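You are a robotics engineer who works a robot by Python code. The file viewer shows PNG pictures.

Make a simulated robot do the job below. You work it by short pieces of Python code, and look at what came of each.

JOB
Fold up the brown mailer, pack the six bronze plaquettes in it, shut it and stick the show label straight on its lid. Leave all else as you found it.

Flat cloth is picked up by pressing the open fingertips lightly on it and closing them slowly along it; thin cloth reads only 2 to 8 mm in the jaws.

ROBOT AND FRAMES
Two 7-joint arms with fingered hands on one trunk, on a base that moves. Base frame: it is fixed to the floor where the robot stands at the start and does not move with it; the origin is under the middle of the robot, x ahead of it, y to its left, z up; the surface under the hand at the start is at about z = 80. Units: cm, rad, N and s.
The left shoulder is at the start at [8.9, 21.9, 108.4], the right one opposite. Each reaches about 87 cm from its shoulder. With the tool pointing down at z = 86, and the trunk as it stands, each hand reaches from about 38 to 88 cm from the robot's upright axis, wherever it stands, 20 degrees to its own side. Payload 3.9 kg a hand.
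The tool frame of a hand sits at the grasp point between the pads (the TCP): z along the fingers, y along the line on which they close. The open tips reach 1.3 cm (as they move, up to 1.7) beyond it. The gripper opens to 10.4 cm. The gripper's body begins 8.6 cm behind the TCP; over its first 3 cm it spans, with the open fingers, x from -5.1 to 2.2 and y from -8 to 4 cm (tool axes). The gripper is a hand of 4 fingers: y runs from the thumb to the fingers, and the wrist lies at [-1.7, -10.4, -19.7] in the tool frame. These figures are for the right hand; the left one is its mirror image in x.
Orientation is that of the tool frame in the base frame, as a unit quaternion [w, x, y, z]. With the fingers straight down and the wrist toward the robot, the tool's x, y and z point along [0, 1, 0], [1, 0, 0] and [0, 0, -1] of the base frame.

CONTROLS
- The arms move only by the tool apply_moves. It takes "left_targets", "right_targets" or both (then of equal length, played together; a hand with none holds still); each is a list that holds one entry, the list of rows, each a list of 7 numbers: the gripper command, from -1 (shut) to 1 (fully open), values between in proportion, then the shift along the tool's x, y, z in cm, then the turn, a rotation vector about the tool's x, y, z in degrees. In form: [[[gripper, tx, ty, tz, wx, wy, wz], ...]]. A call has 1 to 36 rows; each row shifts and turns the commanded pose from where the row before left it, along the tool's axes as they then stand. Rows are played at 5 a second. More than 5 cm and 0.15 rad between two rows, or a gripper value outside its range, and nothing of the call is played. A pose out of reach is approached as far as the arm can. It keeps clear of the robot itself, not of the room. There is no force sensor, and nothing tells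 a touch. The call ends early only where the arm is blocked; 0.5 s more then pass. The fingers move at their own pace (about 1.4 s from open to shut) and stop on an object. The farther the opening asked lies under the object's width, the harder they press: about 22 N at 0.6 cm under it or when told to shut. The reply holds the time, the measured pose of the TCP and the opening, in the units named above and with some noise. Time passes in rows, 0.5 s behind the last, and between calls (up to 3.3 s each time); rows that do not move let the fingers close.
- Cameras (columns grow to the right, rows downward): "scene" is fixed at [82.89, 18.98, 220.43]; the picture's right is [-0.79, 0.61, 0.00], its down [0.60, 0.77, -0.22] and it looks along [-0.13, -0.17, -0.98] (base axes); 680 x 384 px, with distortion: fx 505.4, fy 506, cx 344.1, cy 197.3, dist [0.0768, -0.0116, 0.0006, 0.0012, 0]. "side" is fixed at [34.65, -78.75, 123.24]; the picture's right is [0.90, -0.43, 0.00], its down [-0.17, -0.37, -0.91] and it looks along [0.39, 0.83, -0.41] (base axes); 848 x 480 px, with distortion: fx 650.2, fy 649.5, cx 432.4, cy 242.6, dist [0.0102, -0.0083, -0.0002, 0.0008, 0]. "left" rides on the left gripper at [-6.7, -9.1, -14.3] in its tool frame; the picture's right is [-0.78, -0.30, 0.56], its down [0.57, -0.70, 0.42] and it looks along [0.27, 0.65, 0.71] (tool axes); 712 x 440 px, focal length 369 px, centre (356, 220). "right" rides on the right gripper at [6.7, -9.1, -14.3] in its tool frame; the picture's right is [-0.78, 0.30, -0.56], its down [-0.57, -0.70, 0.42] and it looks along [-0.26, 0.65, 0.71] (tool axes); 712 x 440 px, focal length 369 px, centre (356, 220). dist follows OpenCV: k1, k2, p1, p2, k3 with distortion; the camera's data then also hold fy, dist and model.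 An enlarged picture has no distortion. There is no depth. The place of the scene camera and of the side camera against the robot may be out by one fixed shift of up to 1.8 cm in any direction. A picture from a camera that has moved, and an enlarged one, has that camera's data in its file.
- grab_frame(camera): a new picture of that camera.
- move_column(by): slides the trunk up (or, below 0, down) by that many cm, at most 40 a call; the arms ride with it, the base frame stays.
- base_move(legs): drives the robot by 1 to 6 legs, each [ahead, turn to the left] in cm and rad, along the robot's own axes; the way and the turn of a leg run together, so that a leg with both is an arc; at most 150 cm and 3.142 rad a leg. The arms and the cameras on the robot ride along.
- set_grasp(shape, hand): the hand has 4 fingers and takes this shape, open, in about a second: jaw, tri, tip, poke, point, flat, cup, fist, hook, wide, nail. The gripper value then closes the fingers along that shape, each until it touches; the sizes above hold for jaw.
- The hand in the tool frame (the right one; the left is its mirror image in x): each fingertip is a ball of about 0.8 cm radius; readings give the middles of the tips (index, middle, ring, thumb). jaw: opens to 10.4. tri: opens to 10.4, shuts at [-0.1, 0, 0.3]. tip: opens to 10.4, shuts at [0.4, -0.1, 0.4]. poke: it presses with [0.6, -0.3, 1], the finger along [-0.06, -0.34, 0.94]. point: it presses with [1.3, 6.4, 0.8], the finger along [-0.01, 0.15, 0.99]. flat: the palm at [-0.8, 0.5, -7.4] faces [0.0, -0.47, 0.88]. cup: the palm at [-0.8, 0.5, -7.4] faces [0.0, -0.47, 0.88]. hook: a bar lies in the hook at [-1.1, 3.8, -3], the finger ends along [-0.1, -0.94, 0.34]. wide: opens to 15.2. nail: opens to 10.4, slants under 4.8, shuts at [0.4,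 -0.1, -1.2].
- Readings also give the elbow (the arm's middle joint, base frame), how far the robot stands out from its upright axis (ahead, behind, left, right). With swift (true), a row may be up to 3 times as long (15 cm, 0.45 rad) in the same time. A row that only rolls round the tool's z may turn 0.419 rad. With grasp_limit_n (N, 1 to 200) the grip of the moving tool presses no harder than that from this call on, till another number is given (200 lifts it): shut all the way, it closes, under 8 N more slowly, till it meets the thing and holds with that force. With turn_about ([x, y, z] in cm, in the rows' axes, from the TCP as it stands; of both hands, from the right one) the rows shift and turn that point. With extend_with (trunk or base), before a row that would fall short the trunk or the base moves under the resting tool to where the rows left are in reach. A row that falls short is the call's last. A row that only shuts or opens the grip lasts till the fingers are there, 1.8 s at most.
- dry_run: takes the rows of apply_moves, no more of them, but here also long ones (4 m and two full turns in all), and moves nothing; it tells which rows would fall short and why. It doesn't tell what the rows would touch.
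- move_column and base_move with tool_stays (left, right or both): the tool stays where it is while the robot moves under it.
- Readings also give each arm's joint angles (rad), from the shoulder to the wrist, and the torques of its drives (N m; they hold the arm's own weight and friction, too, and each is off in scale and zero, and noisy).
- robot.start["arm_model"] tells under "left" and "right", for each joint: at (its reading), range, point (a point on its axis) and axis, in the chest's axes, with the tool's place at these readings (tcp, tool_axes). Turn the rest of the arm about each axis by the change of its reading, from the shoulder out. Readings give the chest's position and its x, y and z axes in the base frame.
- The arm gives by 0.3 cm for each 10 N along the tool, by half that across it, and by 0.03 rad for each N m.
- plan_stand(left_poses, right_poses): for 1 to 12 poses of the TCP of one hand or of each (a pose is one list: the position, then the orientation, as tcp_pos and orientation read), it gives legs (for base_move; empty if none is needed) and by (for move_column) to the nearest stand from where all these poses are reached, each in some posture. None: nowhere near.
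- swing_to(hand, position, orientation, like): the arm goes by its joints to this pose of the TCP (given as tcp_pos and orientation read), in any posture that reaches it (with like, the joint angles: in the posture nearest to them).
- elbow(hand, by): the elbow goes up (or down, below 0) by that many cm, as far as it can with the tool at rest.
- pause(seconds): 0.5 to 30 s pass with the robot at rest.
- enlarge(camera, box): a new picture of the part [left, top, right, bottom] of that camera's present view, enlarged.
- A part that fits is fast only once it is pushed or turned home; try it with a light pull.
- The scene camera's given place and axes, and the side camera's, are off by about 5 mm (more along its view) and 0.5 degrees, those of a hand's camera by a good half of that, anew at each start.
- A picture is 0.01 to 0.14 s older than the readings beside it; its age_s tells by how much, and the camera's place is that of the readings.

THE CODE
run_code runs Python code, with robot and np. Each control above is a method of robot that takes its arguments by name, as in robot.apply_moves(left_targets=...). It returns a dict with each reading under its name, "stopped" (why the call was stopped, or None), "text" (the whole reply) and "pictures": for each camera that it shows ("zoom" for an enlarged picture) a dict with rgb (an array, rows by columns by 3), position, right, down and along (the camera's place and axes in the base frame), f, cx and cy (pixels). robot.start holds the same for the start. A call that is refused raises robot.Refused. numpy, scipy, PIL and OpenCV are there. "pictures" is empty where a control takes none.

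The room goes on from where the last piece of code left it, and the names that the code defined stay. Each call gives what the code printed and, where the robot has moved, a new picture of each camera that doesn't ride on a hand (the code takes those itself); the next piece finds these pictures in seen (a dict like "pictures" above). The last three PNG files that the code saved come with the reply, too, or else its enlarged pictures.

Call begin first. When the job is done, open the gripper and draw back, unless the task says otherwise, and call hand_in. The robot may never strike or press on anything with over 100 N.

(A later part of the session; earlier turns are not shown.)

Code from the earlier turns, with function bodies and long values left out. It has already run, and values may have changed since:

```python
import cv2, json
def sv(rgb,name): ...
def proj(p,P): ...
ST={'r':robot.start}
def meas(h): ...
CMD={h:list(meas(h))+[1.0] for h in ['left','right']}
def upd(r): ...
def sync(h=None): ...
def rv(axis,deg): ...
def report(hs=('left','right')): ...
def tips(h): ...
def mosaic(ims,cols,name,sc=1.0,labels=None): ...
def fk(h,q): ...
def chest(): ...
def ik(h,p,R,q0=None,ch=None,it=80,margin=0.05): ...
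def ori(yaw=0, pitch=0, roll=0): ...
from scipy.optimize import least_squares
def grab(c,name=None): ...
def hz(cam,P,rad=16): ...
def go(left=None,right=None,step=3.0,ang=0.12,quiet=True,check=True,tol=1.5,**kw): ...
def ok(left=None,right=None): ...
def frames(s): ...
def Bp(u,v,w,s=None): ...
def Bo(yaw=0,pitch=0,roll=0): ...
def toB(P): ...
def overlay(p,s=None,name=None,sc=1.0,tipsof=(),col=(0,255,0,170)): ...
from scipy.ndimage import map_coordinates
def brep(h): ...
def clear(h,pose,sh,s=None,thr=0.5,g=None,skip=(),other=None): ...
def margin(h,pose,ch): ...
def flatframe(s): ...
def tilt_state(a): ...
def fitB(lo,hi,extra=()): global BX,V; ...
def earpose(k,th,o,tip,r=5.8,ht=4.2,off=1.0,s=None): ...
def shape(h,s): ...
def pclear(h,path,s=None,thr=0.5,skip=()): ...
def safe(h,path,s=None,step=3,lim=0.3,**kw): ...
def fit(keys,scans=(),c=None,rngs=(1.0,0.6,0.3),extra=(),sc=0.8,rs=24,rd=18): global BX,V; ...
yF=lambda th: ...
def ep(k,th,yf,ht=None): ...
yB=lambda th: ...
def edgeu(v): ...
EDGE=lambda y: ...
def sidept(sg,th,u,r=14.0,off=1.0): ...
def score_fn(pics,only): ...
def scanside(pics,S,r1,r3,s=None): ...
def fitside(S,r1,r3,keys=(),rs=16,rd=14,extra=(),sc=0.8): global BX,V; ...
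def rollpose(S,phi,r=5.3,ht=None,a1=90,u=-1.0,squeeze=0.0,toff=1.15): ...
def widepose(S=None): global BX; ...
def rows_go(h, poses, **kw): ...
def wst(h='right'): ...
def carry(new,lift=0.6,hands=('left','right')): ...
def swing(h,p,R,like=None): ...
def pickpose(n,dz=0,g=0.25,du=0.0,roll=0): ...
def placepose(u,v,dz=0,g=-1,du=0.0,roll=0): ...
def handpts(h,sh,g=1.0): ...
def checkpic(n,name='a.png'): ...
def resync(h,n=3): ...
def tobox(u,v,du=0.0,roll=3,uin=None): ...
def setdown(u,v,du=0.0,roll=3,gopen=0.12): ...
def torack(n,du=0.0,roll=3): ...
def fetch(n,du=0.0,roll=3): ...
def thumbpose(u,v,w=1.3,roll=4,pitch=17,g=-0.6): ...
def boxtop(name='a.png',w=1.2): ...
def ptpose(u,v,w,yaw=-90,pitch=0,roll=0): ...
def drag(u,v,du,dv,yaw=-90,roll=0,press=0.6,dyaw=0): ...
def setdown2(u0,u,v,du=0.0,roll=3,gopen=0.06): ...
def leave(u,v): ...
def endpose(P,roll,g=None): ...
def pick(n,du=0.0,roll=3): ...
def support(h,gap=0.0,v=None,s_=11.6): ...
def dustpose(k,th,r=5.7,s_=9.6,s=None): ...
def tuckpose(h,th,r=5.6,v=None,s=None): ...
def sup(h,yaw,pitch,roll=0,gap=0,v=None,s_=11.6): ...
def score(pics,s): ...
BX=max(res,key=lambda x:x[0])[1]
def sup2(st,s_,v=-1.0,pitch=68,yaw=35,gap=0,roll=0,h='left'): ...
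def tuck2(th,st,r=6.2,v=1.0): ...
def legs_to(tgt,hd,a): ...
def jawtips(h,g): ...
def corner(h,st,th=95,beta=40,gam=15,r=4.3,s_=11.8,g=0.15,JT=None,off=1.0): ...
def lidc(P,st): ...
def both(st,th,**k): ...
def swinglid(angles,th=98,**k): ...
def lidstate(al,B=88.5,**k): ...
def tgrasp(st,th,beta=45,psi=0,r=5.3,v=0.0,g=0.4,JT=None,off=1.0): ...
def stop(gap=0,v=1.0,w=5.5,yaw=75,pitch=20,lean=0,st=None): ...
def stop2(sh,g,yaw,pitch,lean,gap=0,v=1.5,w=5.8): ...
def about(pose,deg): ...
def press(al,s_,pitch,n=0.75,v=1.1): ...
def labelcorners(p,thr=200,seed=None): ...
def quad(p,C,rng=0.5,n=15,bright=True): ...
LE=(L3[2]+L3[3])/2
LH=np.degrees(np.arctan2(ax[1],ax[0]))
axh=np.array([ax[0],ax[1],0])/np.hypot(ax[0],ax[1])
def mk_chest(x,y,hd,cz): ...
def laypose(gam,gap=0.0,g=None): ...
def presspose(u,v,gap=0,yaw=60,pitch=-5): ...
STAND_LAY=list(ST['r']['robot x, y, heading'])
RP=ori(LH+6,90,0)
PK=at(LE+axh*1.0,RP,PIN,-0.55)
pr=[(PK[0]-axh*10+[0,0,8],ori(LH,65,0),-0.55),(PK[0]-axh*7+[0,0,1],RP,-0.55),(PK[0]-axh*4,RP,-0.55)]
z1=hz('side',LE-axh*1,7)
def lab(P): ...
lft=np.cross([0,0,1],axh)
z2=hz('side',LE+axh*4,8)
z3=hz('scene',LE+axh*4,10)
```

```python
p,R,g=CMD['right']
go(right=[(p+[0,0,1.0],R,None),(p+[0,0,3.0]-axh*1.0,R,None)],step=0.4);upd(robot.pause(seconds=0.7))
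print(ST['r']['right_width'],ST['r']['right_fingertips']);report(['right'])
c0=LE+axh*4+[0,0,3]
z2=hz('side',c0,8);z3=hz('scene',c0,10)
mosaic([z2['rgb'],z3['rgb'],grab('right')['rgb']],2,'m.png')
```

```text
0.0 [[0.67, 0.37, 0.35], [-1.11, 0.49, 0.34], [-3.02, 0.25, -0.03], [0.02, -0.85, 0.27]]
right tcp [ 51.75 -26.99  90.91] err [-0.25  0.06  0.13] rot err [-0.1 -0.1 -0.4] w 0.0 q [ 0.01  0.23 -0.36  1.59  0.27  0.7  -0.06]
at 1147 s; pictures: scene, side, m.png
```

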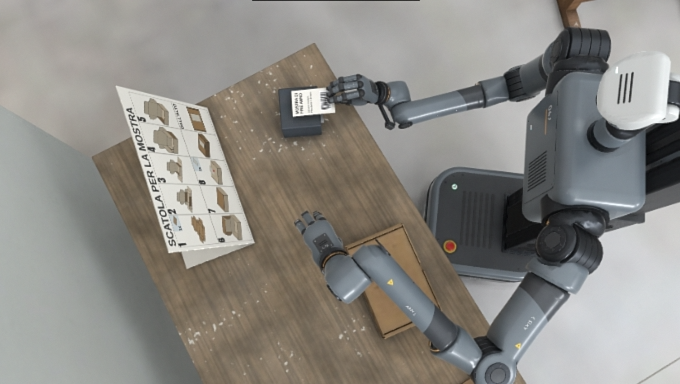

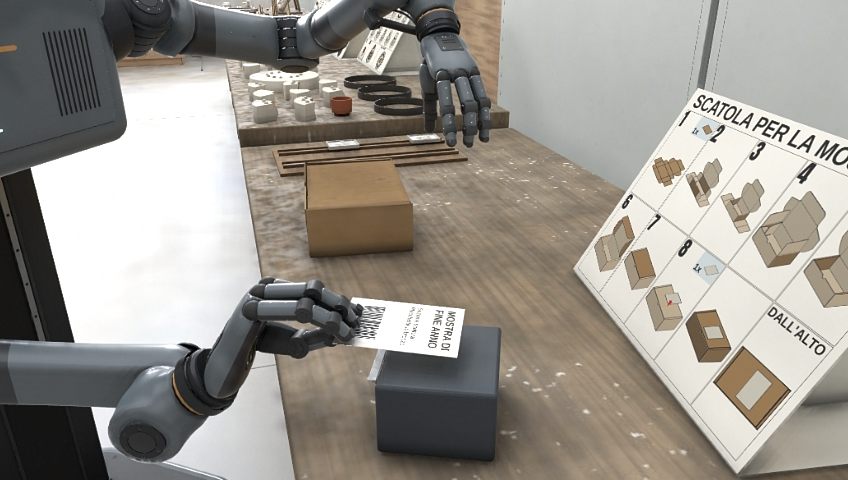

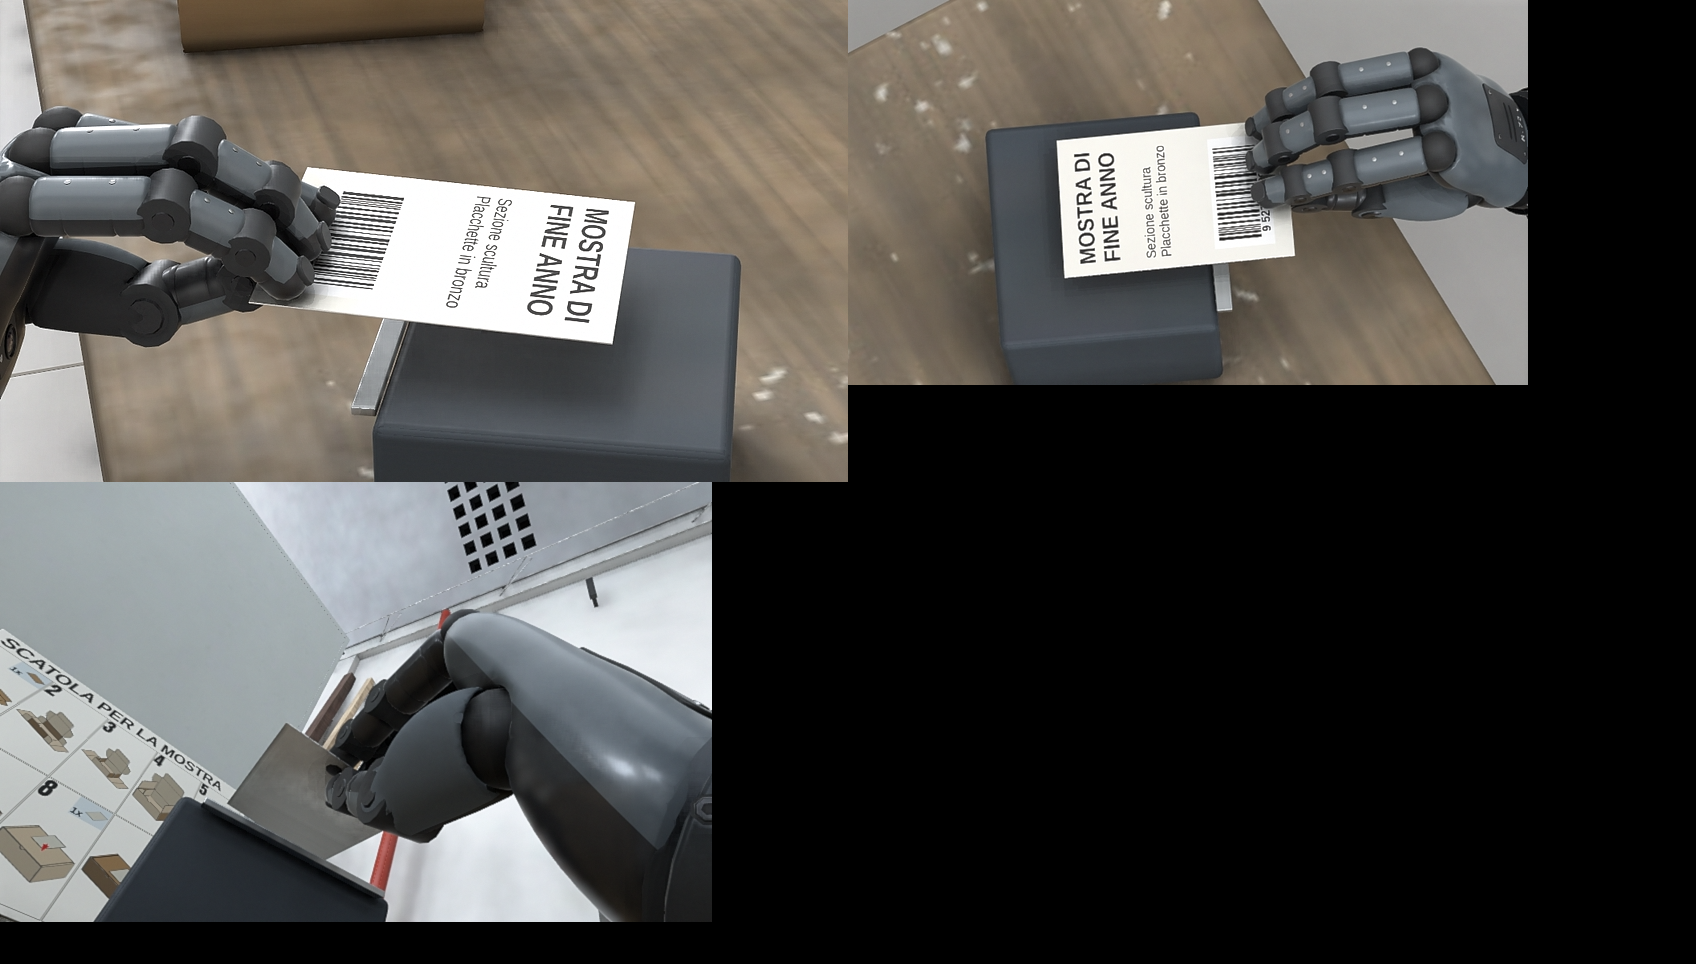

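```python
from scipy.spatial.transform import Rotation as Rot
LC=np.array([[5.77,-3.86,0],[5.77,3.86,0],[-5.77,3.86,0],[-5.77,-3.86,0]])
def labfit(c,R,cams=('scene','side'),rngs=(1.0,0.5,0.25),save=True,rad=(10,9)):
    pics=[hz(k,c,r) for k,r in zip(cams,rad)];c=np.array(c,float)
    for rg in rngs:
        obs=[]
        for p in pics:
            im=cv2.GaussianBlur(np.asarray(p['rgb']).astype(np.float32).min(2),(0,0),0.8);C=c+LC@R.T;uv=proj(p,C);cen=uv.mean(0);k=p['f']/np.linalg.norm(c-p['position'])
            for i in range(4):
                a,b=uv[i],uv[(i+1)%4];t=(b-a)/np.linalg.norm(b-a);nn=np.array([-t[1],t[0]]);nn*=np.sign((a-cen)@nn)
                for s in np.linspace(0.05,0.95,22):
                    o=np.arange(-rg*k,rg*k+3,0.25);Q=a+(b-a)*s+o[:,None]*nn
                    pr=map_coordinates(im,[Q[:,1],Q[:,0]],order=1,mode='nearest');br=np.where(pr>195)[0]
                    if len(br)==0 or br[-1]>len(o)-12: continue
                    j=br[-1];g=-np.gradient(pr);lo=max(j-6,0);jj=lo+g[lo:j+12].argmax()
                    if g[jj]>3: obs.append((p,i,Q[jj],k))
        def res(x):
            C=c+x[:3]+LC@(Rot.from_rotvec(x[3:]).as_matrix()@R).T;U={id(p):proj(p,C) for p in pics};out=[]
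            for p,i,q,k in obs:
                a,b=U[id(p)][i],U[id(p)][(i+1)%4];t=(b-a)/np.linalg.norm(b-a);out.append((t[0]*(q-a)[1]-t[1]*(q-a)[0])/k)
            return np.concatenate([out,x*[.02,.02,.02,.1,.1,.1]])
        so=least_squares(res,np.zeros(6),loss='cauchy',f_scale=rg/8);c=c+so.x[:3];R=Rot.from_rotvec(so.x[3:]).as_matrix()@R
    if save:
        ims=[]
        for p in pics:
            im=np.asarray(p['rgb']).copy();cv2.polylines(im,[(proj(p,c+LC@R.T)*16).round().astype(np.int32)],True,(255,0,0),1,cv2.LINE_AA,4);ims.append(im)
        mosaic(ims,2,'lab.png')
    print('label',c.round(2),'ypr',Rot.from_matrix(R).as_euler('ZYX',degrees=True).round(2),'n',len(obs),'med',np.median(np.abs(so.fun)).round(3))
    return c,R
def inhand(c,R):
    p,Rt=meas('right');return Rt.T@(c-p),Rt.T@R
c,R=labfit(LE+axh*4.8+[0,0,2.8],rv([0,0,1],LH)@rv([0,1,0],3)@rv([1,0,0],3))
upd(robot.pause(seconds=5))
c,R=labfit(c,R)
IH=inhand(c,R);print(IH[0].round(2),IH[1].round(3))
```

```text
label [ 55.9  -29.88  90.54] ypr [-32.92   2.57   5.36] n 132 med 0.01
label [ 55.93 -29.81  90.54] ypr [-32.06   2.7    4.85] n 132 med 0.009
[-0.64 -0.37  5.01] [[-0.09  0.99 -0.09]
 [-0.05  0.08  0.99]
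 [ 0.99  0.1   0.04]]
at 1152 s; pictures: scene, side, lab.png
```

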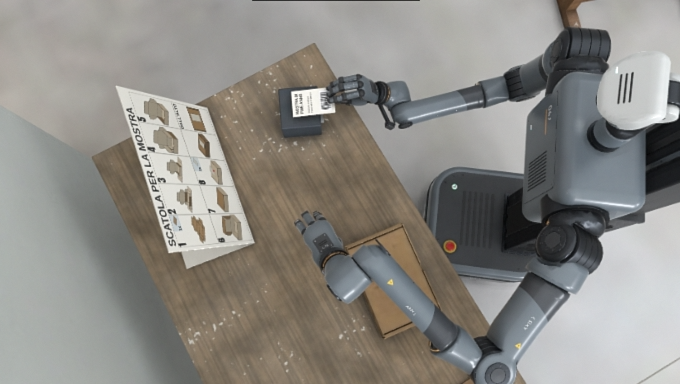

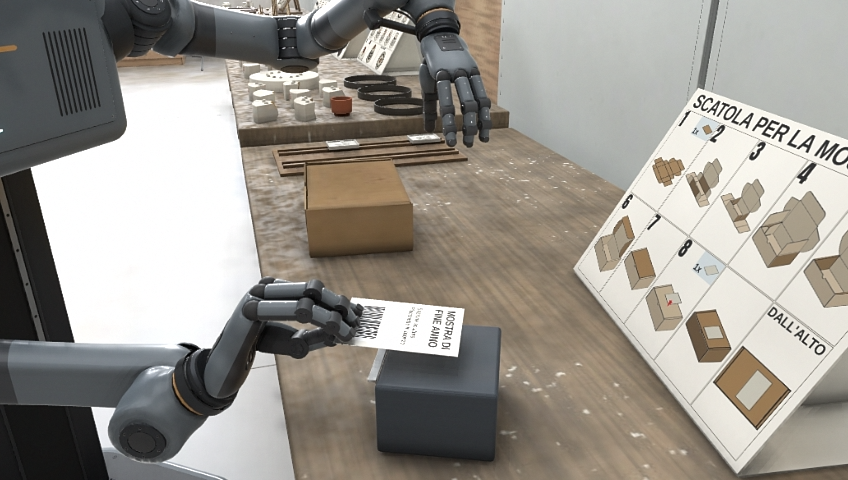

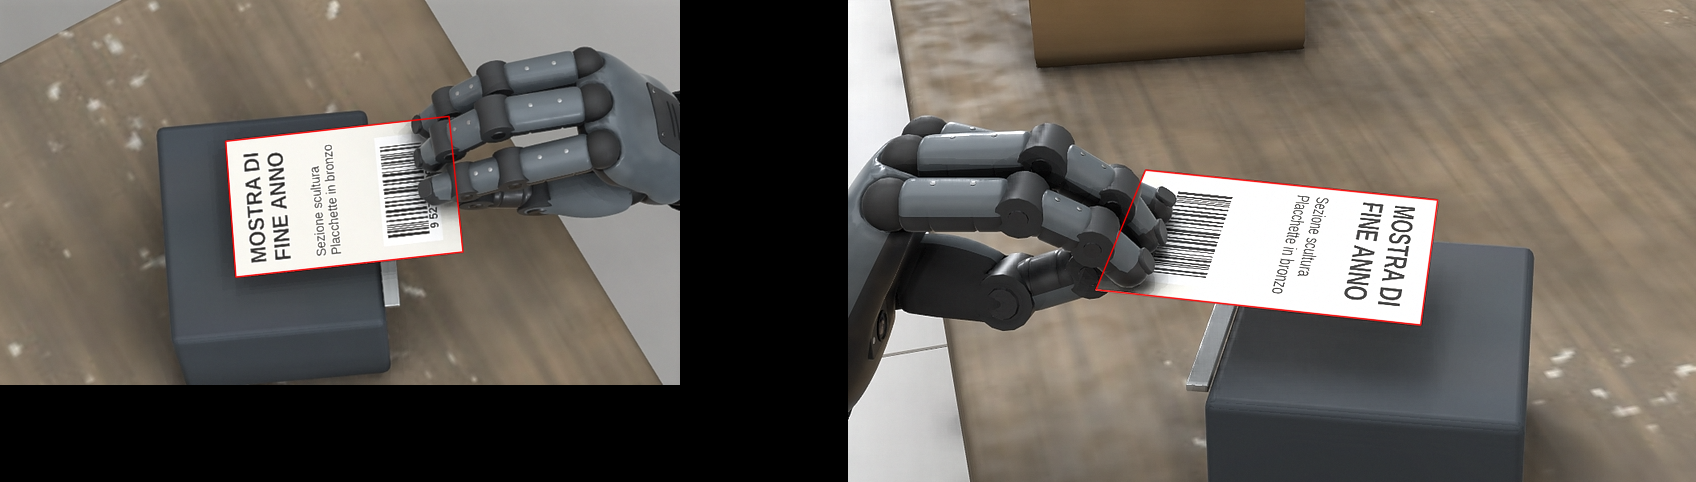

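```python
for i in range(4):
    upd(robot.pause(seconds=2));c,R=labfit(c,R,rngs=(0.5,0.25),save=False);print('   near end',lab(c-R[:,0]*4.77).tolist(),ST['r']['right_fingertips'],ST['r']['time'])
```

```text
label [ 55.93 -29.81  90.54] ypr [-32.05   2.73   4.85] n 132 med 0.008
   near end [[0.04, 0.01, 3.04]] [[0.67, 0.37, 0.35], [-1.11, 0.49, 0.34], [-2.96, 0.17, 0.07], [0.02, -0.85, 0.27]] 1154.0
label [ 55.93 -29.81  90.54] ypr [-32.06   2.72   4.83] n 132 med 0.008
   near end [[0.04, 0.02, 3.04]] [[0.67, 0.37, 0.35], [-1.11, 0.49, 0.34], [-2.96, 0.17, 0.07], [0.02, -0.85, 0.27]] 1156.0
label [ 55.94 -29.81  90.54] ypr [-32.04   2.73   4.84] n 132 med 0.009
   near end [[0.04, 0.01, 3.04]] [[0.67, 0.37, 0.35], [-1.11, 0.49, 0.34], [-2.96, 0.17, 0.07], [0.02, -0.85, 0.27]] 1158.0
label [ 55.96 -29.81  90.54] ypr [-32.     2.67   4.79] n 132 med 0.009
   near end [[0.06, 0.02, 3.04]] [[0.67, 0.37, 0.35], [-1.13, 0.47, 0.26], [-2.96, 0.17, 0.07], [0.02, -0.85, 0.27]] 1160.0
at 1160 s; pictures: scene, side, 1658_zoom.png, 1660_zoom.png, 1661_zoom.png
```

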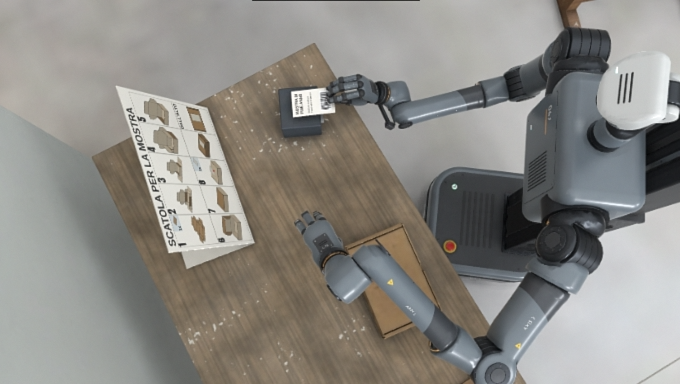

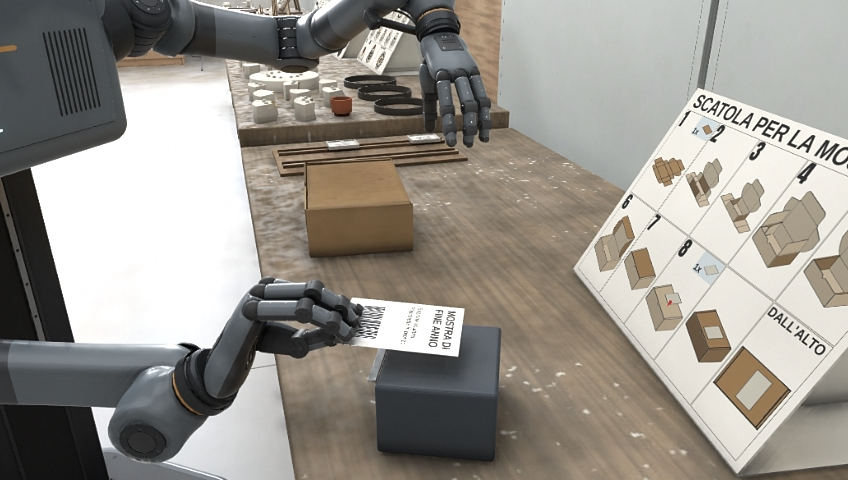

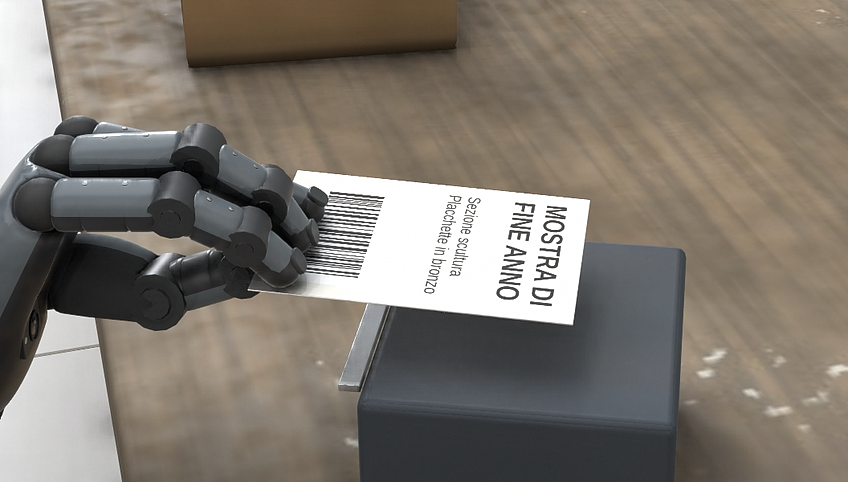

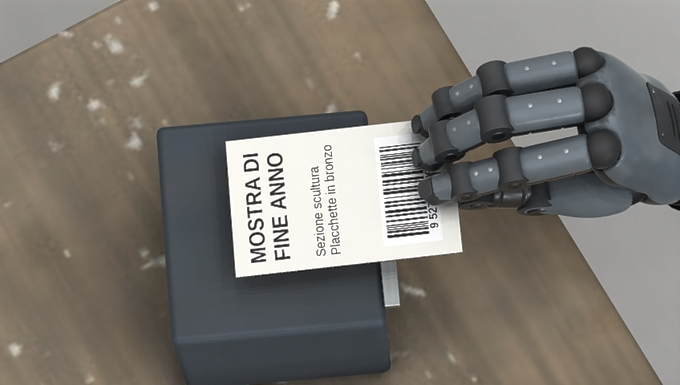

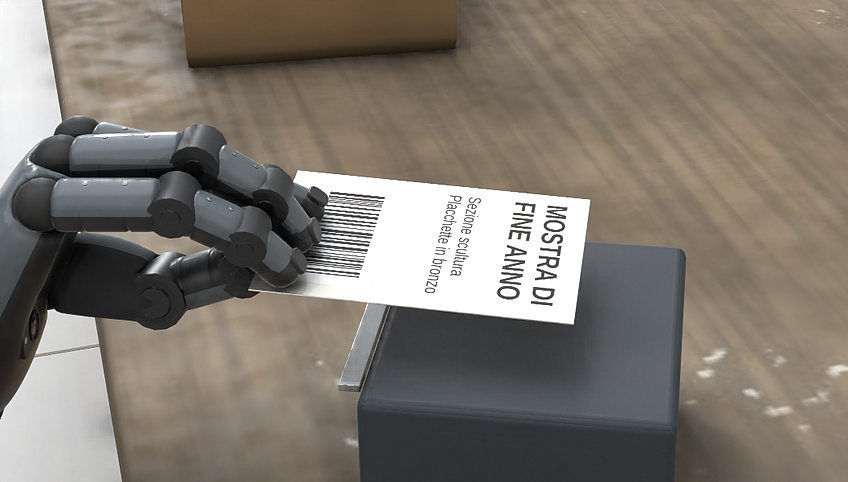

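```python
IH=inhand(c,R)
p,Rt,g=CMD['right']
pr=[(p+[0,0,5],Rt,None),(np.array([54,-14,101.]),ori(-42,80,0),None)]
print(pclear('right',pr,thr=2),ok(right=pr))
go(right=pr,step=1.5)
upd(robot.base_move(legs=[[-14,0],[0,float(STAND_LAY[2]-ST['r']['robot x, y, heading'][2])]]));sync()
CMD['right'][2]=-1.0
print(ST['r']['robot x, y, heading'],toB(chest()[0]),CMD['right'][2]);brep('right');brep('left')
p,Rt=meas('right');c,R=labfit(p+Rt@IH[0],Rt@IH[1]);print(inhand(c,R)[0].round(2),IH[0].round(2))
```

```text
{'th-label': 2.2, 'thTip-label': 2.7} OK
[8.15, 36.82, -0.28] [-62.65  -0.01  33.6 ] -1.0
right tcpB [-8.21 -4.55 21.  ] err [0. 0. 0.] w 0.0 tipsB [[-7.8, -3.9, 21.3], [-7.7, -5.6, 21.4], [-8.0, -7.5, 21.2], [-8.1, -4.5, 20.1]]
left tcpB [-3.56 23.31 19.45] err [0. 0. 0.] w 10.32 tipsB [[-0.9, 18.2, 19.5], [1.1, 19.4, 19.6], [2.9, 20.9, 19.9], [-7.4, 27.9, 18.9]]
label [64.06 17.27 99.98] ypr [-18.38  12.93   3.95] n 128 med 0.006
[-0.27 -0.18  4.88] [-0.65 -0.37  5.02]
at 1167 s; pictures: scene, side, lab.png
```

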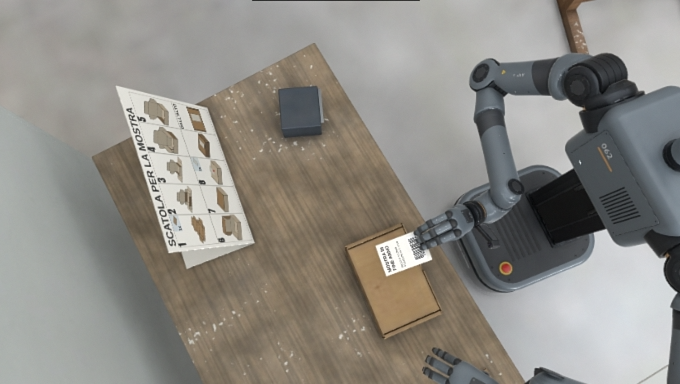

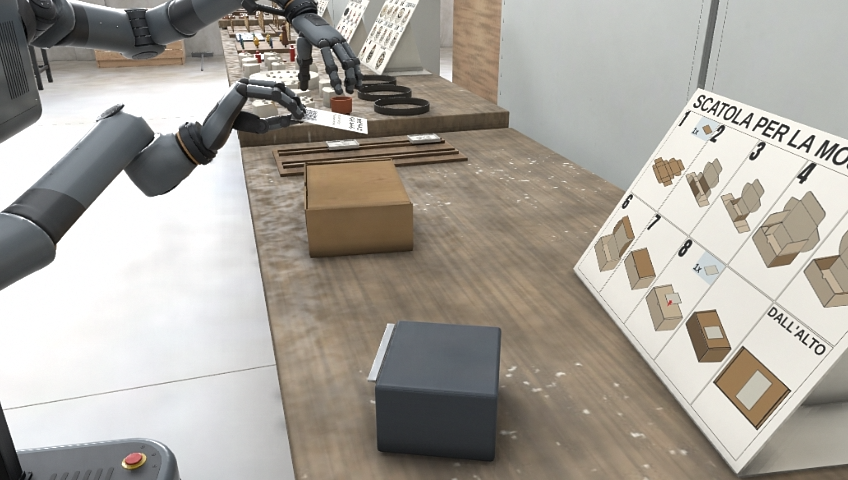

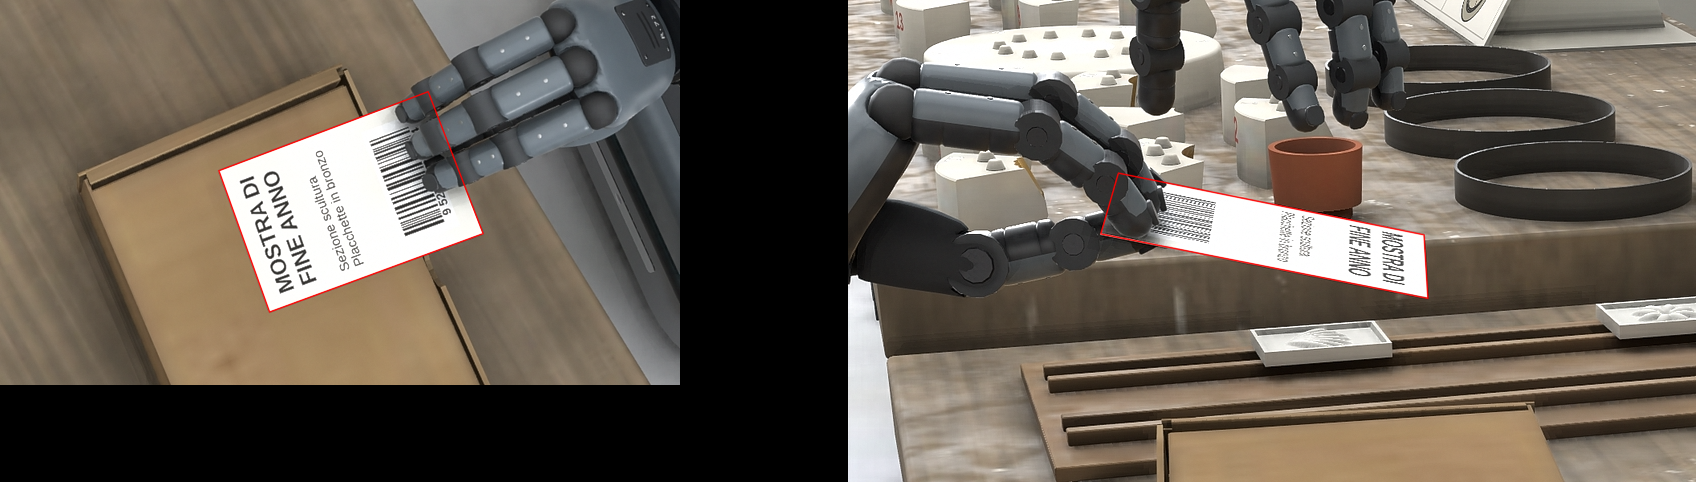

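```python
IH=inhand(c,R)
shape('left','point');CMD['right'][2]=-1.0
p,Rt,g=CMD['right'];Bv=frames(BX)['base'][0]
go(right=[(p+Bv@[-6,-14,-1],Rt,-1.0)],step=2)
def lidview(p,s_=36,w=8.15,name=None,half=(10,14)):
    us=np.arange(half[0],-half[0],-1/s_);vs=np.arange(half[1],-half[1],-1/s_)
    U,Vv=np.meshgrid(us,vs,indexing='ij');O=Bp(0,0,w);B_=frames(BX)['base'][0]
    P=O+U[...,None]*B_[:,0]+Vv[...,None]*B_[:,1];uv=proj(p,P.reshape(-1,3)).reshape(U.shape+(2,)).astype(np.float32)
    im=cv2.remap(np.asarray(p['rgb']),uv[...,0],uv[...,1],cv2.INTER_CUBIC)
    if name: sv(im,name)
    return im,us,vs
def lidedges(p,w=8.15):
    im,us,vs=lidview(p,w=w);g=cv2.GaussianBlur(im.astype(np.float32).mean(2),(0,0),1.0);out={}
    for nm,lo,hi in [('L',10.9,12.0),('R',-12.0,-10.9)]:
        m=(vs>lo)&(vs<hi);pts=[]
        for u in np.arange(-6.5,6.6,0.5):
            row=g[np.argmin(abs(us-u))][m];wt=np.maximum(np.median(row)-row,0)**3;pts.append((u,(wt*vs[m]).sum()/wt.sum()))
        pts=np.array(pts);k=np.polyfit(pts[:,0],pts[:,1],1);out[nm]=(round(k[1],2),round(np.degrees(k[0]),2))
    m=(us>-8.6)&(us<-7.2);pts=[]
    for v in list(np.arange(-10,-2,0.5))+list(np.arange(2.5,10.1,0.5)):
        col=g[:,np.argmin(abs(vs-v))][m];wt=np.maximum(np.median(col)-col,0)**3;pts.append((v,(wt*us[m]).sum()/wt.sum()))
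    pts=np.array(pts);k=np.polyfit(pts[:,0],pts[:,1],1);out['F']=(round(k[1],2),round(-np.degrees(k[0]),2))
    return out
pz=hz('scene',Bp(0,0,8),15)
im,us,vs=lidview(pz);print(lidedges(pz))
im=im.copy()
for v in (-12.62,-11.47,0,11.47,12.62): x=int((14-v)*36);cv2.line(im,(x,0),(x,40),(255,0,0),1);cv2.line(im,(x,680),(x,720),(255,0,0),1)
for u in (-8.17,-7.87,0,8.17): y=int((10-u)*36);cv2.line(im,(0,y),(40,y),(255,0,0),1);cv2.line(im,(968,y),(1008,y),(255,0,0),1)
sv(im,'a.png')
```

```text
{'L': (np.float64(11.51), np.float64(0.04)), 'R': (np.float64(-11.59), np.float64(-0.12)), 'F': (np.float64(-7.94), np.float64(-0.02))}
at 1172 s; pictures: scene, side, a.png
```

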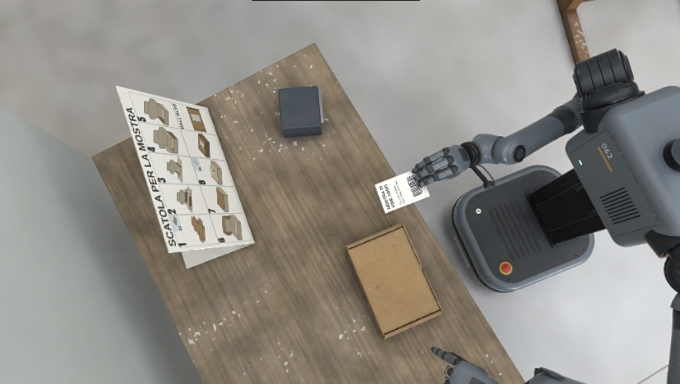

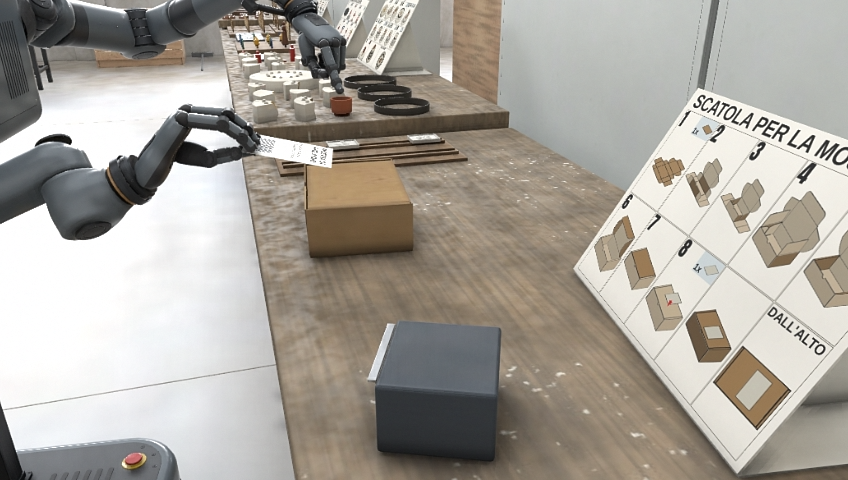

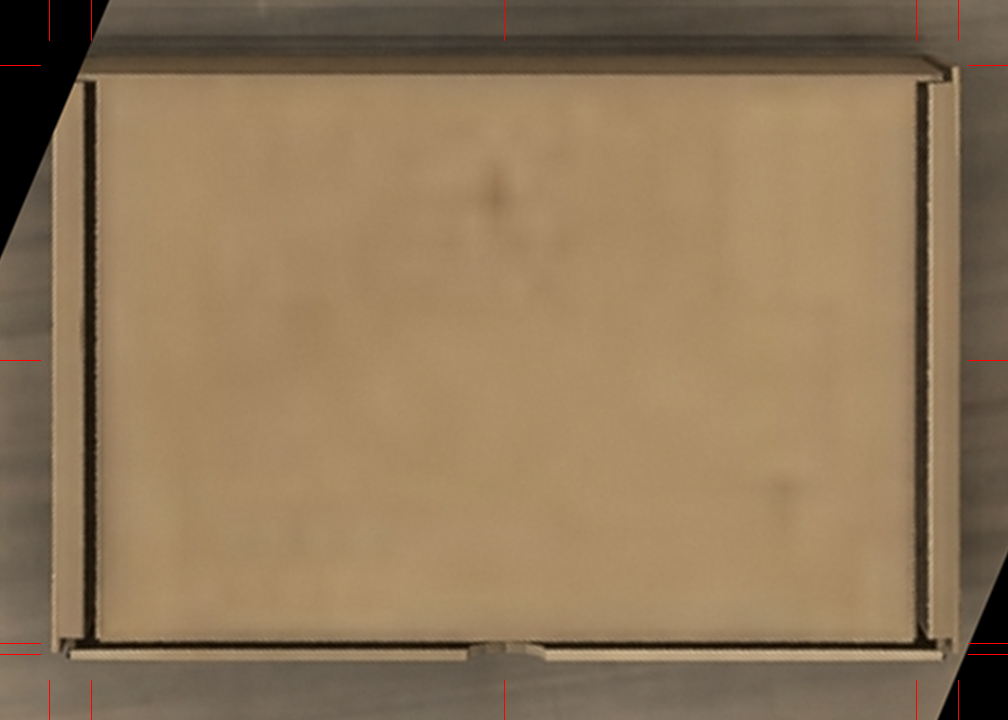

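```python
LT=8.2
def labtarget(gam,gap):
    Rl=frames(BX)['base'][0]@rv([0,1,0],gam);far=Bp(5.84,-2.05,LT+gap+0.03)
    return far-Rl[:,0]*5.77,Rl
def handfor(gam,gap):
    cl,Rl=labtarget(gam,gap);Rt=Rl@IH[1].T;return (cl-Rt@IH[0],Rt,-1.0)
def labrep(c,R):
    B_=frames(BX)['base'][0];print('  far',toB(c+R[:,0]*5.77),'near',toB(c-R[:,0]*5.77),'ypr',Rot.from_matrix(B_.T@R).as_euler('ZYX',degrees=True).round(2),'far corners w',[toB(c+R@LC[i])[2] for i in (0,1)])
for gm in (14,16,18): print(gm,clear('right',handfor(gm,0),'jaw',thr=2.0))
GAM=17
pr=[handfor(GAM,7),handfor(GAM,2.0)]
print(pclear('right',pr,thr=1.5),ok(right=pr))
go(right=pr,step=1.5);upd(robot.pause(seconds=1))
c,R=labfit(*labtarget(GAM,2.0));labrep(c,R);print(inhand(c,R)[0].round(2),IH[0].round(2));brep('right')
```

```text
14 {'th-F': -0.1, 'th-Lid': 0.2, 'th-T': 0.2, 'thTip-Lid': 1.0}
16 {'th-F': 0.3, 'th-Lid': 0.6, 'th-T': 0.6, 'thTip-Lid': 1.3}
18 {'th-F': 0.8, 'th-Lid': 1.1, 'th-T': 1.1, 'thTip-Lid': 1.7}
{} n=7 right hand would fall short: row 2, 3, 4, 5 (row 2: the arm would meet the robot's body; short by 0.6 cm and 0.0 rad; another posture of the arm reaches the last pose; wi
Traceback (most recent call last):
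  File "code178", line 13, in <module>
    go(right=pr,step=1.5);upd(robot.pause(seconds=1))
    ~~^^^^^^^^^^^^^^^^^^^
  File "code16", line 9, in go
    if 'every row is in reach' not in r['text']: raise Fail(f'DRY n={len(idx)} '+r['text'].split('\n')[0]+' | '+' '.join(l for l in r['text'].split('\n')[1:] if 'short' in l))
                                                 ^^^^^^^^^^^^^^^^^^^^^^^^^^^^^^^^^^^^^^^^^^^^^^^^^^^^^^^^^^^^^^^^^^^^^^^^^^^^^^^^^^^^^^^^^^^^^^^^^^^^^^^^^^^^^^^^^^^^^^^^^^^^^^
Fail: DRY n=17 right hand would fall short: row 6, 7, 8, 9, 10, 11, 12, 13 (row 6: the arm would meet the robot's body; short by 1.3 cm and 0.0 rad; another posture of the arm reaches the last pose; with extend_with the robot looks for a place from which the rows are in reach) |
at 1172 s; pictures: scene, side
```

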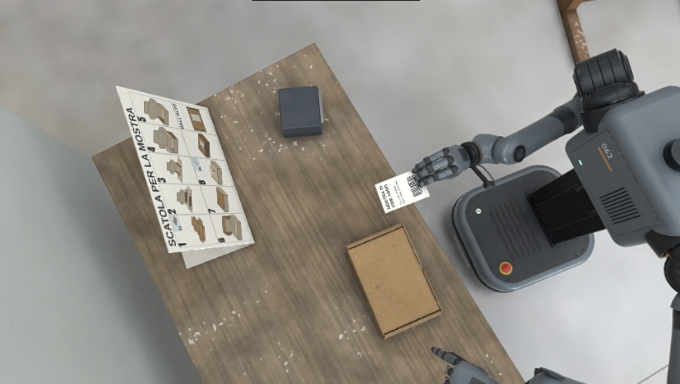

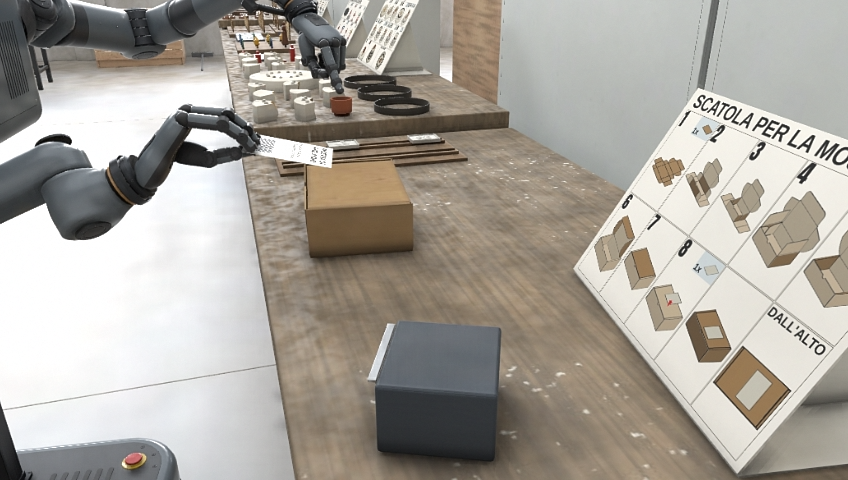

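```python
print(ST['r']['right_elbow'],ST['r']['right_joint angles'])
upd(robot.elbow(hand='right',by=7));print(ST['r']['right_elbow'],ST['r']['right_joint angles']);brep('right')
GAM=18
pr=[handfor(GAM,7),handfor(GAM,2.0)]
print(ok(right=pr+[handfor(GAM,0)]))
go(right=pr,step=1.5);upd(robot.pause(seconds=1))
c,R=labfit(*labtarget(GAM,2.0));labrep(c,R);print(inhand(c,R)[0].round(2),IH[0].round(2));brep('right')
```

```text
[-4.79, 16.62, 87.31] [-0.572, 0.098, -0.367, 2.513, 0.819, 0.141, -0.941]
[-4.79, 16.62, 87.31] [-0.572, 0.096, -0.368, 2.512, 0.819, 0.143, -0.944]
right tcpB [-14.28 -18.6   20.18] err [-0.07 -0.06  0.18] w 0.0 tipsB [[-13.9, -17.9, 20.5], [-13.8, -19.6, 20.5], [-14.1, -21.6, 20.3], [-14.2, -18.6, 19.3]]
n=8 right hand would fall short: row 2, 3, 4, 5 (row 2: the arm would meet the robot's body; short by 1.4 cm and 0.017 rad; another posture of the arm reaches the last pose; 
Traceback (most recent call last):
  File "code179", line 6, in <module>
    go(right=pr,step=1.5);upd(robot.pause(seconds=1))
    ~~^^^^^^^^^^^^^^^^^^^
  File "code16", line 9, in go
    if 'every row is in reach' not in r['text']: raise Fail(f'DRY n={len(idx)} '+r['text'].split('\n')[0]+' | '+' '.join(l for l in r['text'].split('\n')[1:] if 'short' in l))
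                                                 ^^^^^^^^^^^^^^^^^^^^^^^^^^^^^^^^^^^^^^^^^^^^^^^^^^^^^^^^^^^^^^^^^^^^^^^^^^^^^^^^^^^^^^^^^^^^^^^^^^^^^^^^^^^^^^^^^^^^^^^^^^^^^^
Fail: DRY n=17 right hand would fall short: row 5, 6, 7, 8, 9, 10, 11, 12, 13 (row 5: the arm would meet the robot's body; short by 0.7 cm and 0.0 rad; another posture of the arm reaches the last pose; with extend_with the robot looks for a place from which the rows are in reach) |
at 1172 s; pictures: scene, side
```

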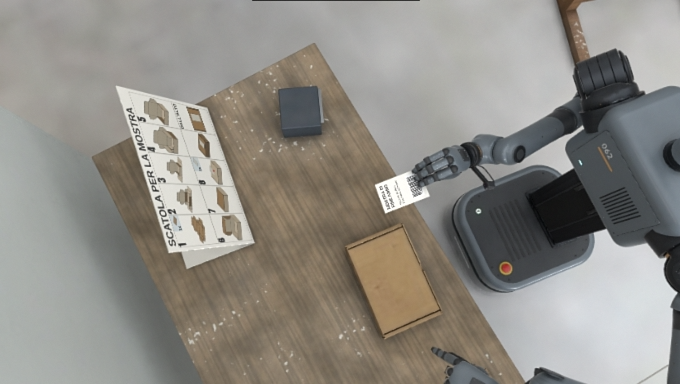

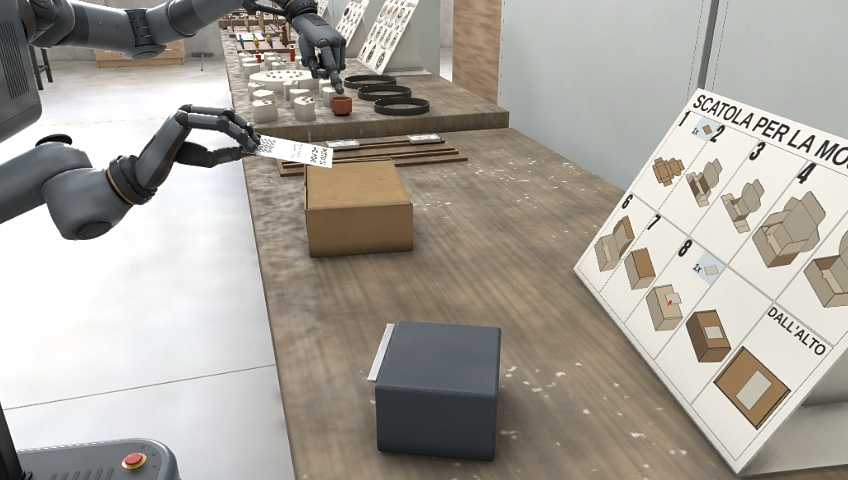

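```python
p,Rt,g=CMD['right']
via=[(p+Bv@[11,0,0],Rt,-1.0)];print(ok(right=via),pclear('right',via,thr=2))
go(right=via,step=1.5);print(ST['r']['right_elbow'],ST['r']['right_joint angles'])
r=upd(robot.elbow(hand='right',by=6));print(ST['r']['right_elbow'],ST['r']['right_joint angles'],r['text'].split('\n')[0]);brep('right')
print(ok(right=pr+[handfor(GAM,0)]),pclear('right',pr,thr=1.5))
```

```text
OK {}
[6.89, 17.64, 85.15] [-0.19, -0.099, -0.188, 2.21, 0.796, -0.002, -0.935]
[6.89, 17.64, 85.15] [-0.192, -0.101, -0.188, 2.21, 0.796, -0.002, -0.937] time: 1174.7
right tcpB [ -3.37 -18.53  20.09] err [-0.16  0.02  0.09] w 0.0 tipsB [[-3.0, -17.8, 20.4], [-2.9, -19.6, 20.7], [-3.2, -21.5, 20.2], [-3.2, -18.5, 19.3]]
n=8 right hand would fall short: row 1, 2, 3, 4, 5 (row 1: the arm would meet the robot's body; short by 0.7 cm and 0.0 rad; another posture of the arm reaches the last pose; {}
at 1175 s; pictures: scene, side
```

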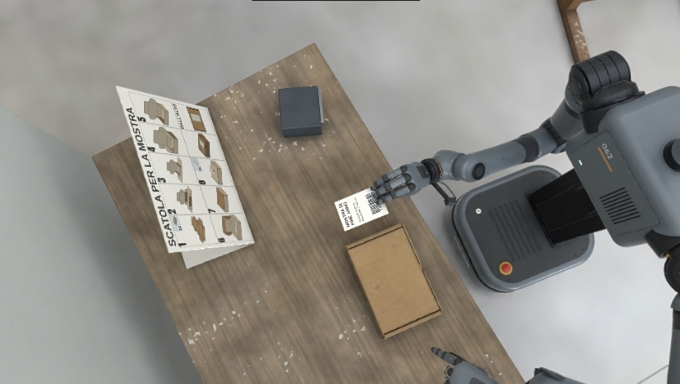

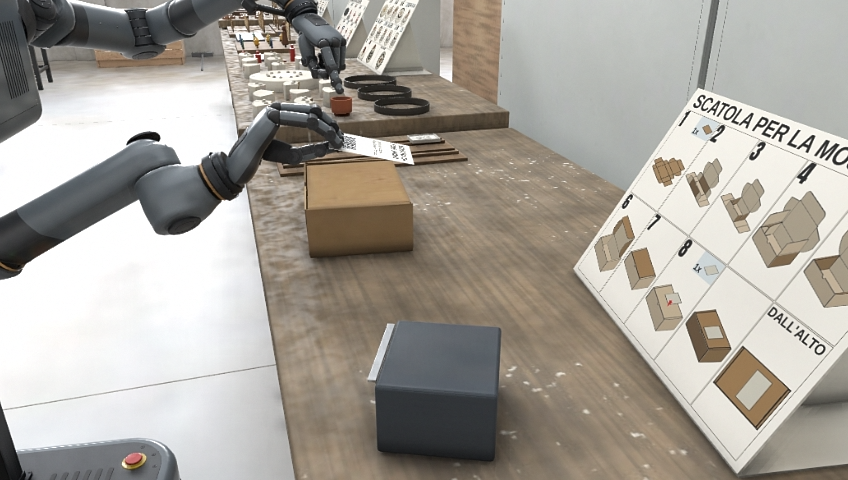

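```python
q0=np.array(ST['r']['right_joint angles']);p,Rt,g=CMD['right']
q=q0.copy()
for i in range(8):
    s0=q.copy();s0[1]+=0.15
    q,e,a,P=ik('right',p,Rt,q0=s0,ch=chest(),it=60,margin=0.05);print(np.round(q,2),round(e,2),round(a,2))
    if q[1]>0.45: break
x0,R0,_,_=fk('right',q0)
for t in (0.25,0.5,0.75,1): x,Rx,_,_=fk('right',q0+(q-q0)*t);print(t,(x-x0).round(2),np.degrees(Rot.from_matrix(Rx@R0.T).magnitude()).round(1))
```

```text
[-0.19 -0.09 -0.2   2.19  0.7   0.03 -0.84] 0.0 0.0
[-0.19 -0.09 -0.21  2.18  0.63  0.04 -0.78] 0.0 0.0
[-0.19 -0.1  -0.21  2.17  0.57  0.04 -0.72] 0.0 0.0
[-0.18 -0.1  -0.22  2.16  0.52  0.05 -0.68] 0.0 0.0
[-0.18 -0.1  -0.22  2.16  0.48  0.05 -0.64] 0.0 0.0
[-0.18 -0.1  -0.22  2.15  0.45  0.06 -0.61] 0.0 0.0
[-0.18 -0.1  -0.22  2.15  0.43  0.06 -0.59] 0.0 0.0
[-0.18 -0.11 -0.22  2.14  0.41  0.06 -0.57] 0.0 0.0
0.25 [ 0.07 -0.11 -0.17] 0.2
0.5 [ 0.11 -0.14 -0.25] 0.3
0.75 [ 0.12 -0.07 -0.25] 0.2
1 [ 0.1   0.1  -0.18] 0.2
at 1175 s; pictures: none, as the robot has not moved
```

```python
ch=chest()
cands=[]
for tgt,nm in [((p,Rt),'here'),(handfor(GAM,7)[:2],'hover7')]:
  for s0 in [[-0.1,0.5,0.2,2.2,0.8,-0.5,-0.8],[-0.1,0.5,0.2,2.2,1.5,-0.5,-1.2],[0,0.4,0.3,2.1,0.3,0.3,-0.3],[0,0.4,0.3,2.1,-1.0,0.4,1.0],[0,0.6,0.5,2.1,2.0,-0.6,-1.6]]:
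    q,e,a,P=ik('right',tgt[0],tgt[1],q0=s0,ch=ch,it=60,margin=0.05)
    xs=[fk('right',q0+(q-q0)*t) for t in np.linspace(0,1,9)];X=np.array([ch[0]+ch[1]@x[0] for x in xs])
    dev=np.abs(X-(X[0]+np.linspace(0,1,9)[:,None]*(X[-1]-X[0]))).max(0)
    print(nm,np.round(q,2),round(e,2),'dev',dev.round(1),'rot',max(np.degrees(Rot.from_matrix(x[1]@R0.T).magnitude()) for x in xs).round(0),'elbow',toB(P[3]));cands.append((nm,q))
```

```text
here [-0.19 -0.1  -0.21  2.17  0.56  0.04 -0.71] 0.0 dev [0.  0.1 0.1] rot 0.0 elbow [-58.29 -19.     4.87]
here [-0.19 -0.09 -0.19  2.2   0.83  0.01 -0.96] 0.0 dev [0. 0. 0.] rot 0.0 elbow [-58.41 -19.29   4.85]
here [-0.18 -0.12 -0.23  2.12  0.26  0.08 -0.43] 0.0 dev [0.  0.4 0.3] rot 1.0 elbow [-58.11 -18.33   4.95]
here [-0.17 -0.21 -0.18  2.   -0.37  0.19  0.14] 0.0 dev [0.4 2.1 0.6] rot 3.0 elbow [-57.59 -15.88   5.37]
here [-0.09  0.5  -0.28  2.25  1.8   0.45 -1.51] 0.0 dev [0.  0.6 1.9] rot 5.0 elbow [-55.92 -35.66   7.78]
hover7 [-0.28 -0.35 -0.51  2.09  0.67  0.   -1.19] 0.42 dev [0.3 0.1 1.3] rot 7.0 elbow [-60.01 -10.97   7.21]
hover7 [-0.28 -0.35 -0.51  2.09  0.67  0.   -1.19] 0.42 dev [0.3 0.1 1.3] rot 7.0 elbow [-60.01 -10.97   7.21]
hover7 [-0.28 -0.35 -0.51  2.09  0.67  0.   -1.19] 0.42 dev [0.3 0.1 1.3] rot 7.0 elbow [-60.01 -10.97   7.21]
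hover7 [-0.28 -0.35 -0.51  2.09  0.67  0.   -1.19] 0.42 dev [0.3 0.1 1.3] rot 7.0 elbow [-60.01 -10.97   7.21]
hover7 [ 0.2   0.47 -0.68  2.19  1.99  0.75 -1.83] 0.0 dev [1.  2.  6.5] rot 12.0 elbow [-47.58 -33.72   8.12]
at 1175 s; pictures: none, as the robot has not moved
```

```python
swing('right',p,Rt,like=cands[4][1]);CMD['right'][2]=-1.0
print(ST['r']['right_elbow'],ST['r']['right_fingertips'])
pp,RR=meas('right');c,R=labfit(pp+RR@IH[0],RR@IH[1]);print(inhand(c,R)[0].round(2),IH[0].round(2))
IH=inhand(c,R)
pr=[handfor(GAM,7),handfor(GAM,2.0)]
print(ok(right=pr+[handfor(GAM,0)]),pclear('right',pr,thr=1.5))
```

```text
Traceback (most recent call last):
  File "code183", line 1, in <module>
    swing('right',p,Rt,like=cands[4][1]);CMD['right'][2]=-1.0
    ~~~~~^^^^^^^^^^^^^^^^^^^^^^^^^^^^^^^
  File "code87", line 4, in swing
    r=upd(robot.swing_to(hand=h,position=[float(x) for x in p],orientation=R2q(R),like=[float(x) for x in like]))
          ~~~~~~~~~~~~~~^^^^^^^^^^^^^^^^^^^^^^^^^^^^^^^^^^^^^^^^^^^^^^^^^^^^^^^^^^^^^^^^^^^^^^^^^^^^^^^^^^^^^^^^
Refused: it found no way there; nothing moved
at 1175 s; pictures: scene, side
```

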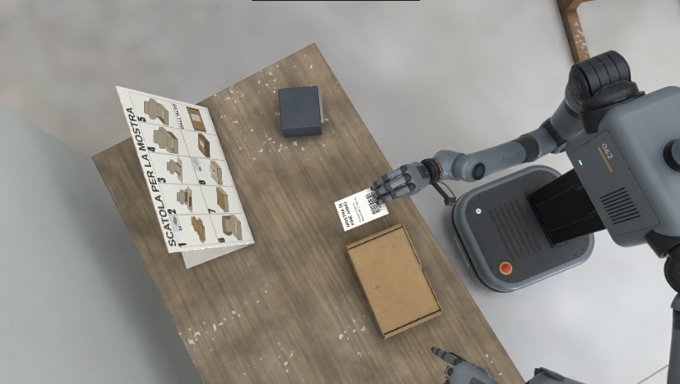

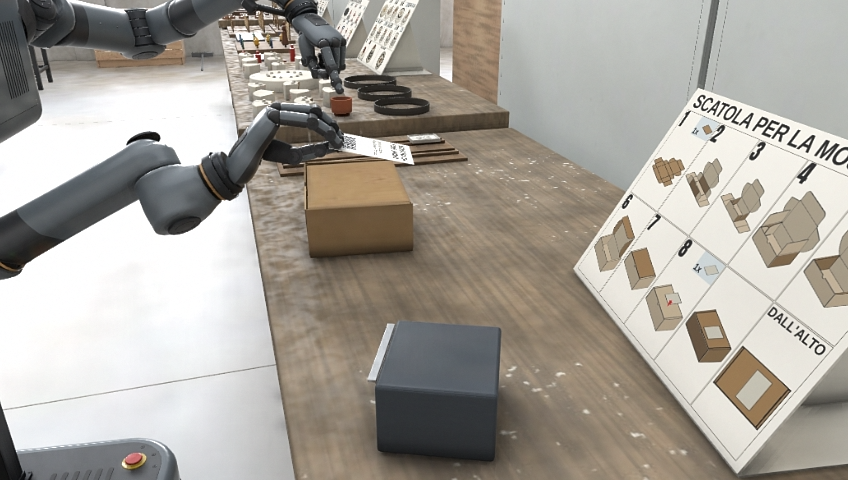

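```python
tail=[handfor(GAM,7),handfor(GAM,2.0),handfor(GAM,0)]
for via in [[(Bp(-3,-20,18),Bo(0,98),-1)],[(Bp(-3,-20,18),Bo(25,90),-1)],[(Bp(-3,-20,18),Bo(-25,90),-1)],[(Bp(-3,-20,18),Bo(-25,90),-1),(Bp(-4,-6,18),Bo(-15,90),-1)],[(Bp(-3,-20,18),Bo(0,98),-1),(Bp(-4,-6,18),Bo(0,95),-1)],[(Bp(-3,-24,18),Bo(30,80),-1),(Bp(-4,-8,18),Bo(25,85),-1)]]:
    print(ok(right=via+tail)[:150],pclear('right',via+tail[:2],thr=1.5))
```

```text
n=11 right hand would fall short: row 7 (row 7: the arm would meet the robot's body; short by 0.6 cm and 0.017 rad; another posture of the arm reaches {}
n=11 right hand would fall short: row 7, 8 (row 7: the arm would meet the robot's body; short by 0.8 cm and 0.017 rad; another posture of the arm reac {}
OK {}
OK {}
OK {}
n=15 right hand would fall short: row 12 (row 12: the arm would meet the robot's body; short by 2.0 cm and 0.122 rad; another posture of the arm reach {}
at 1175 s; pictures: scene, side
```

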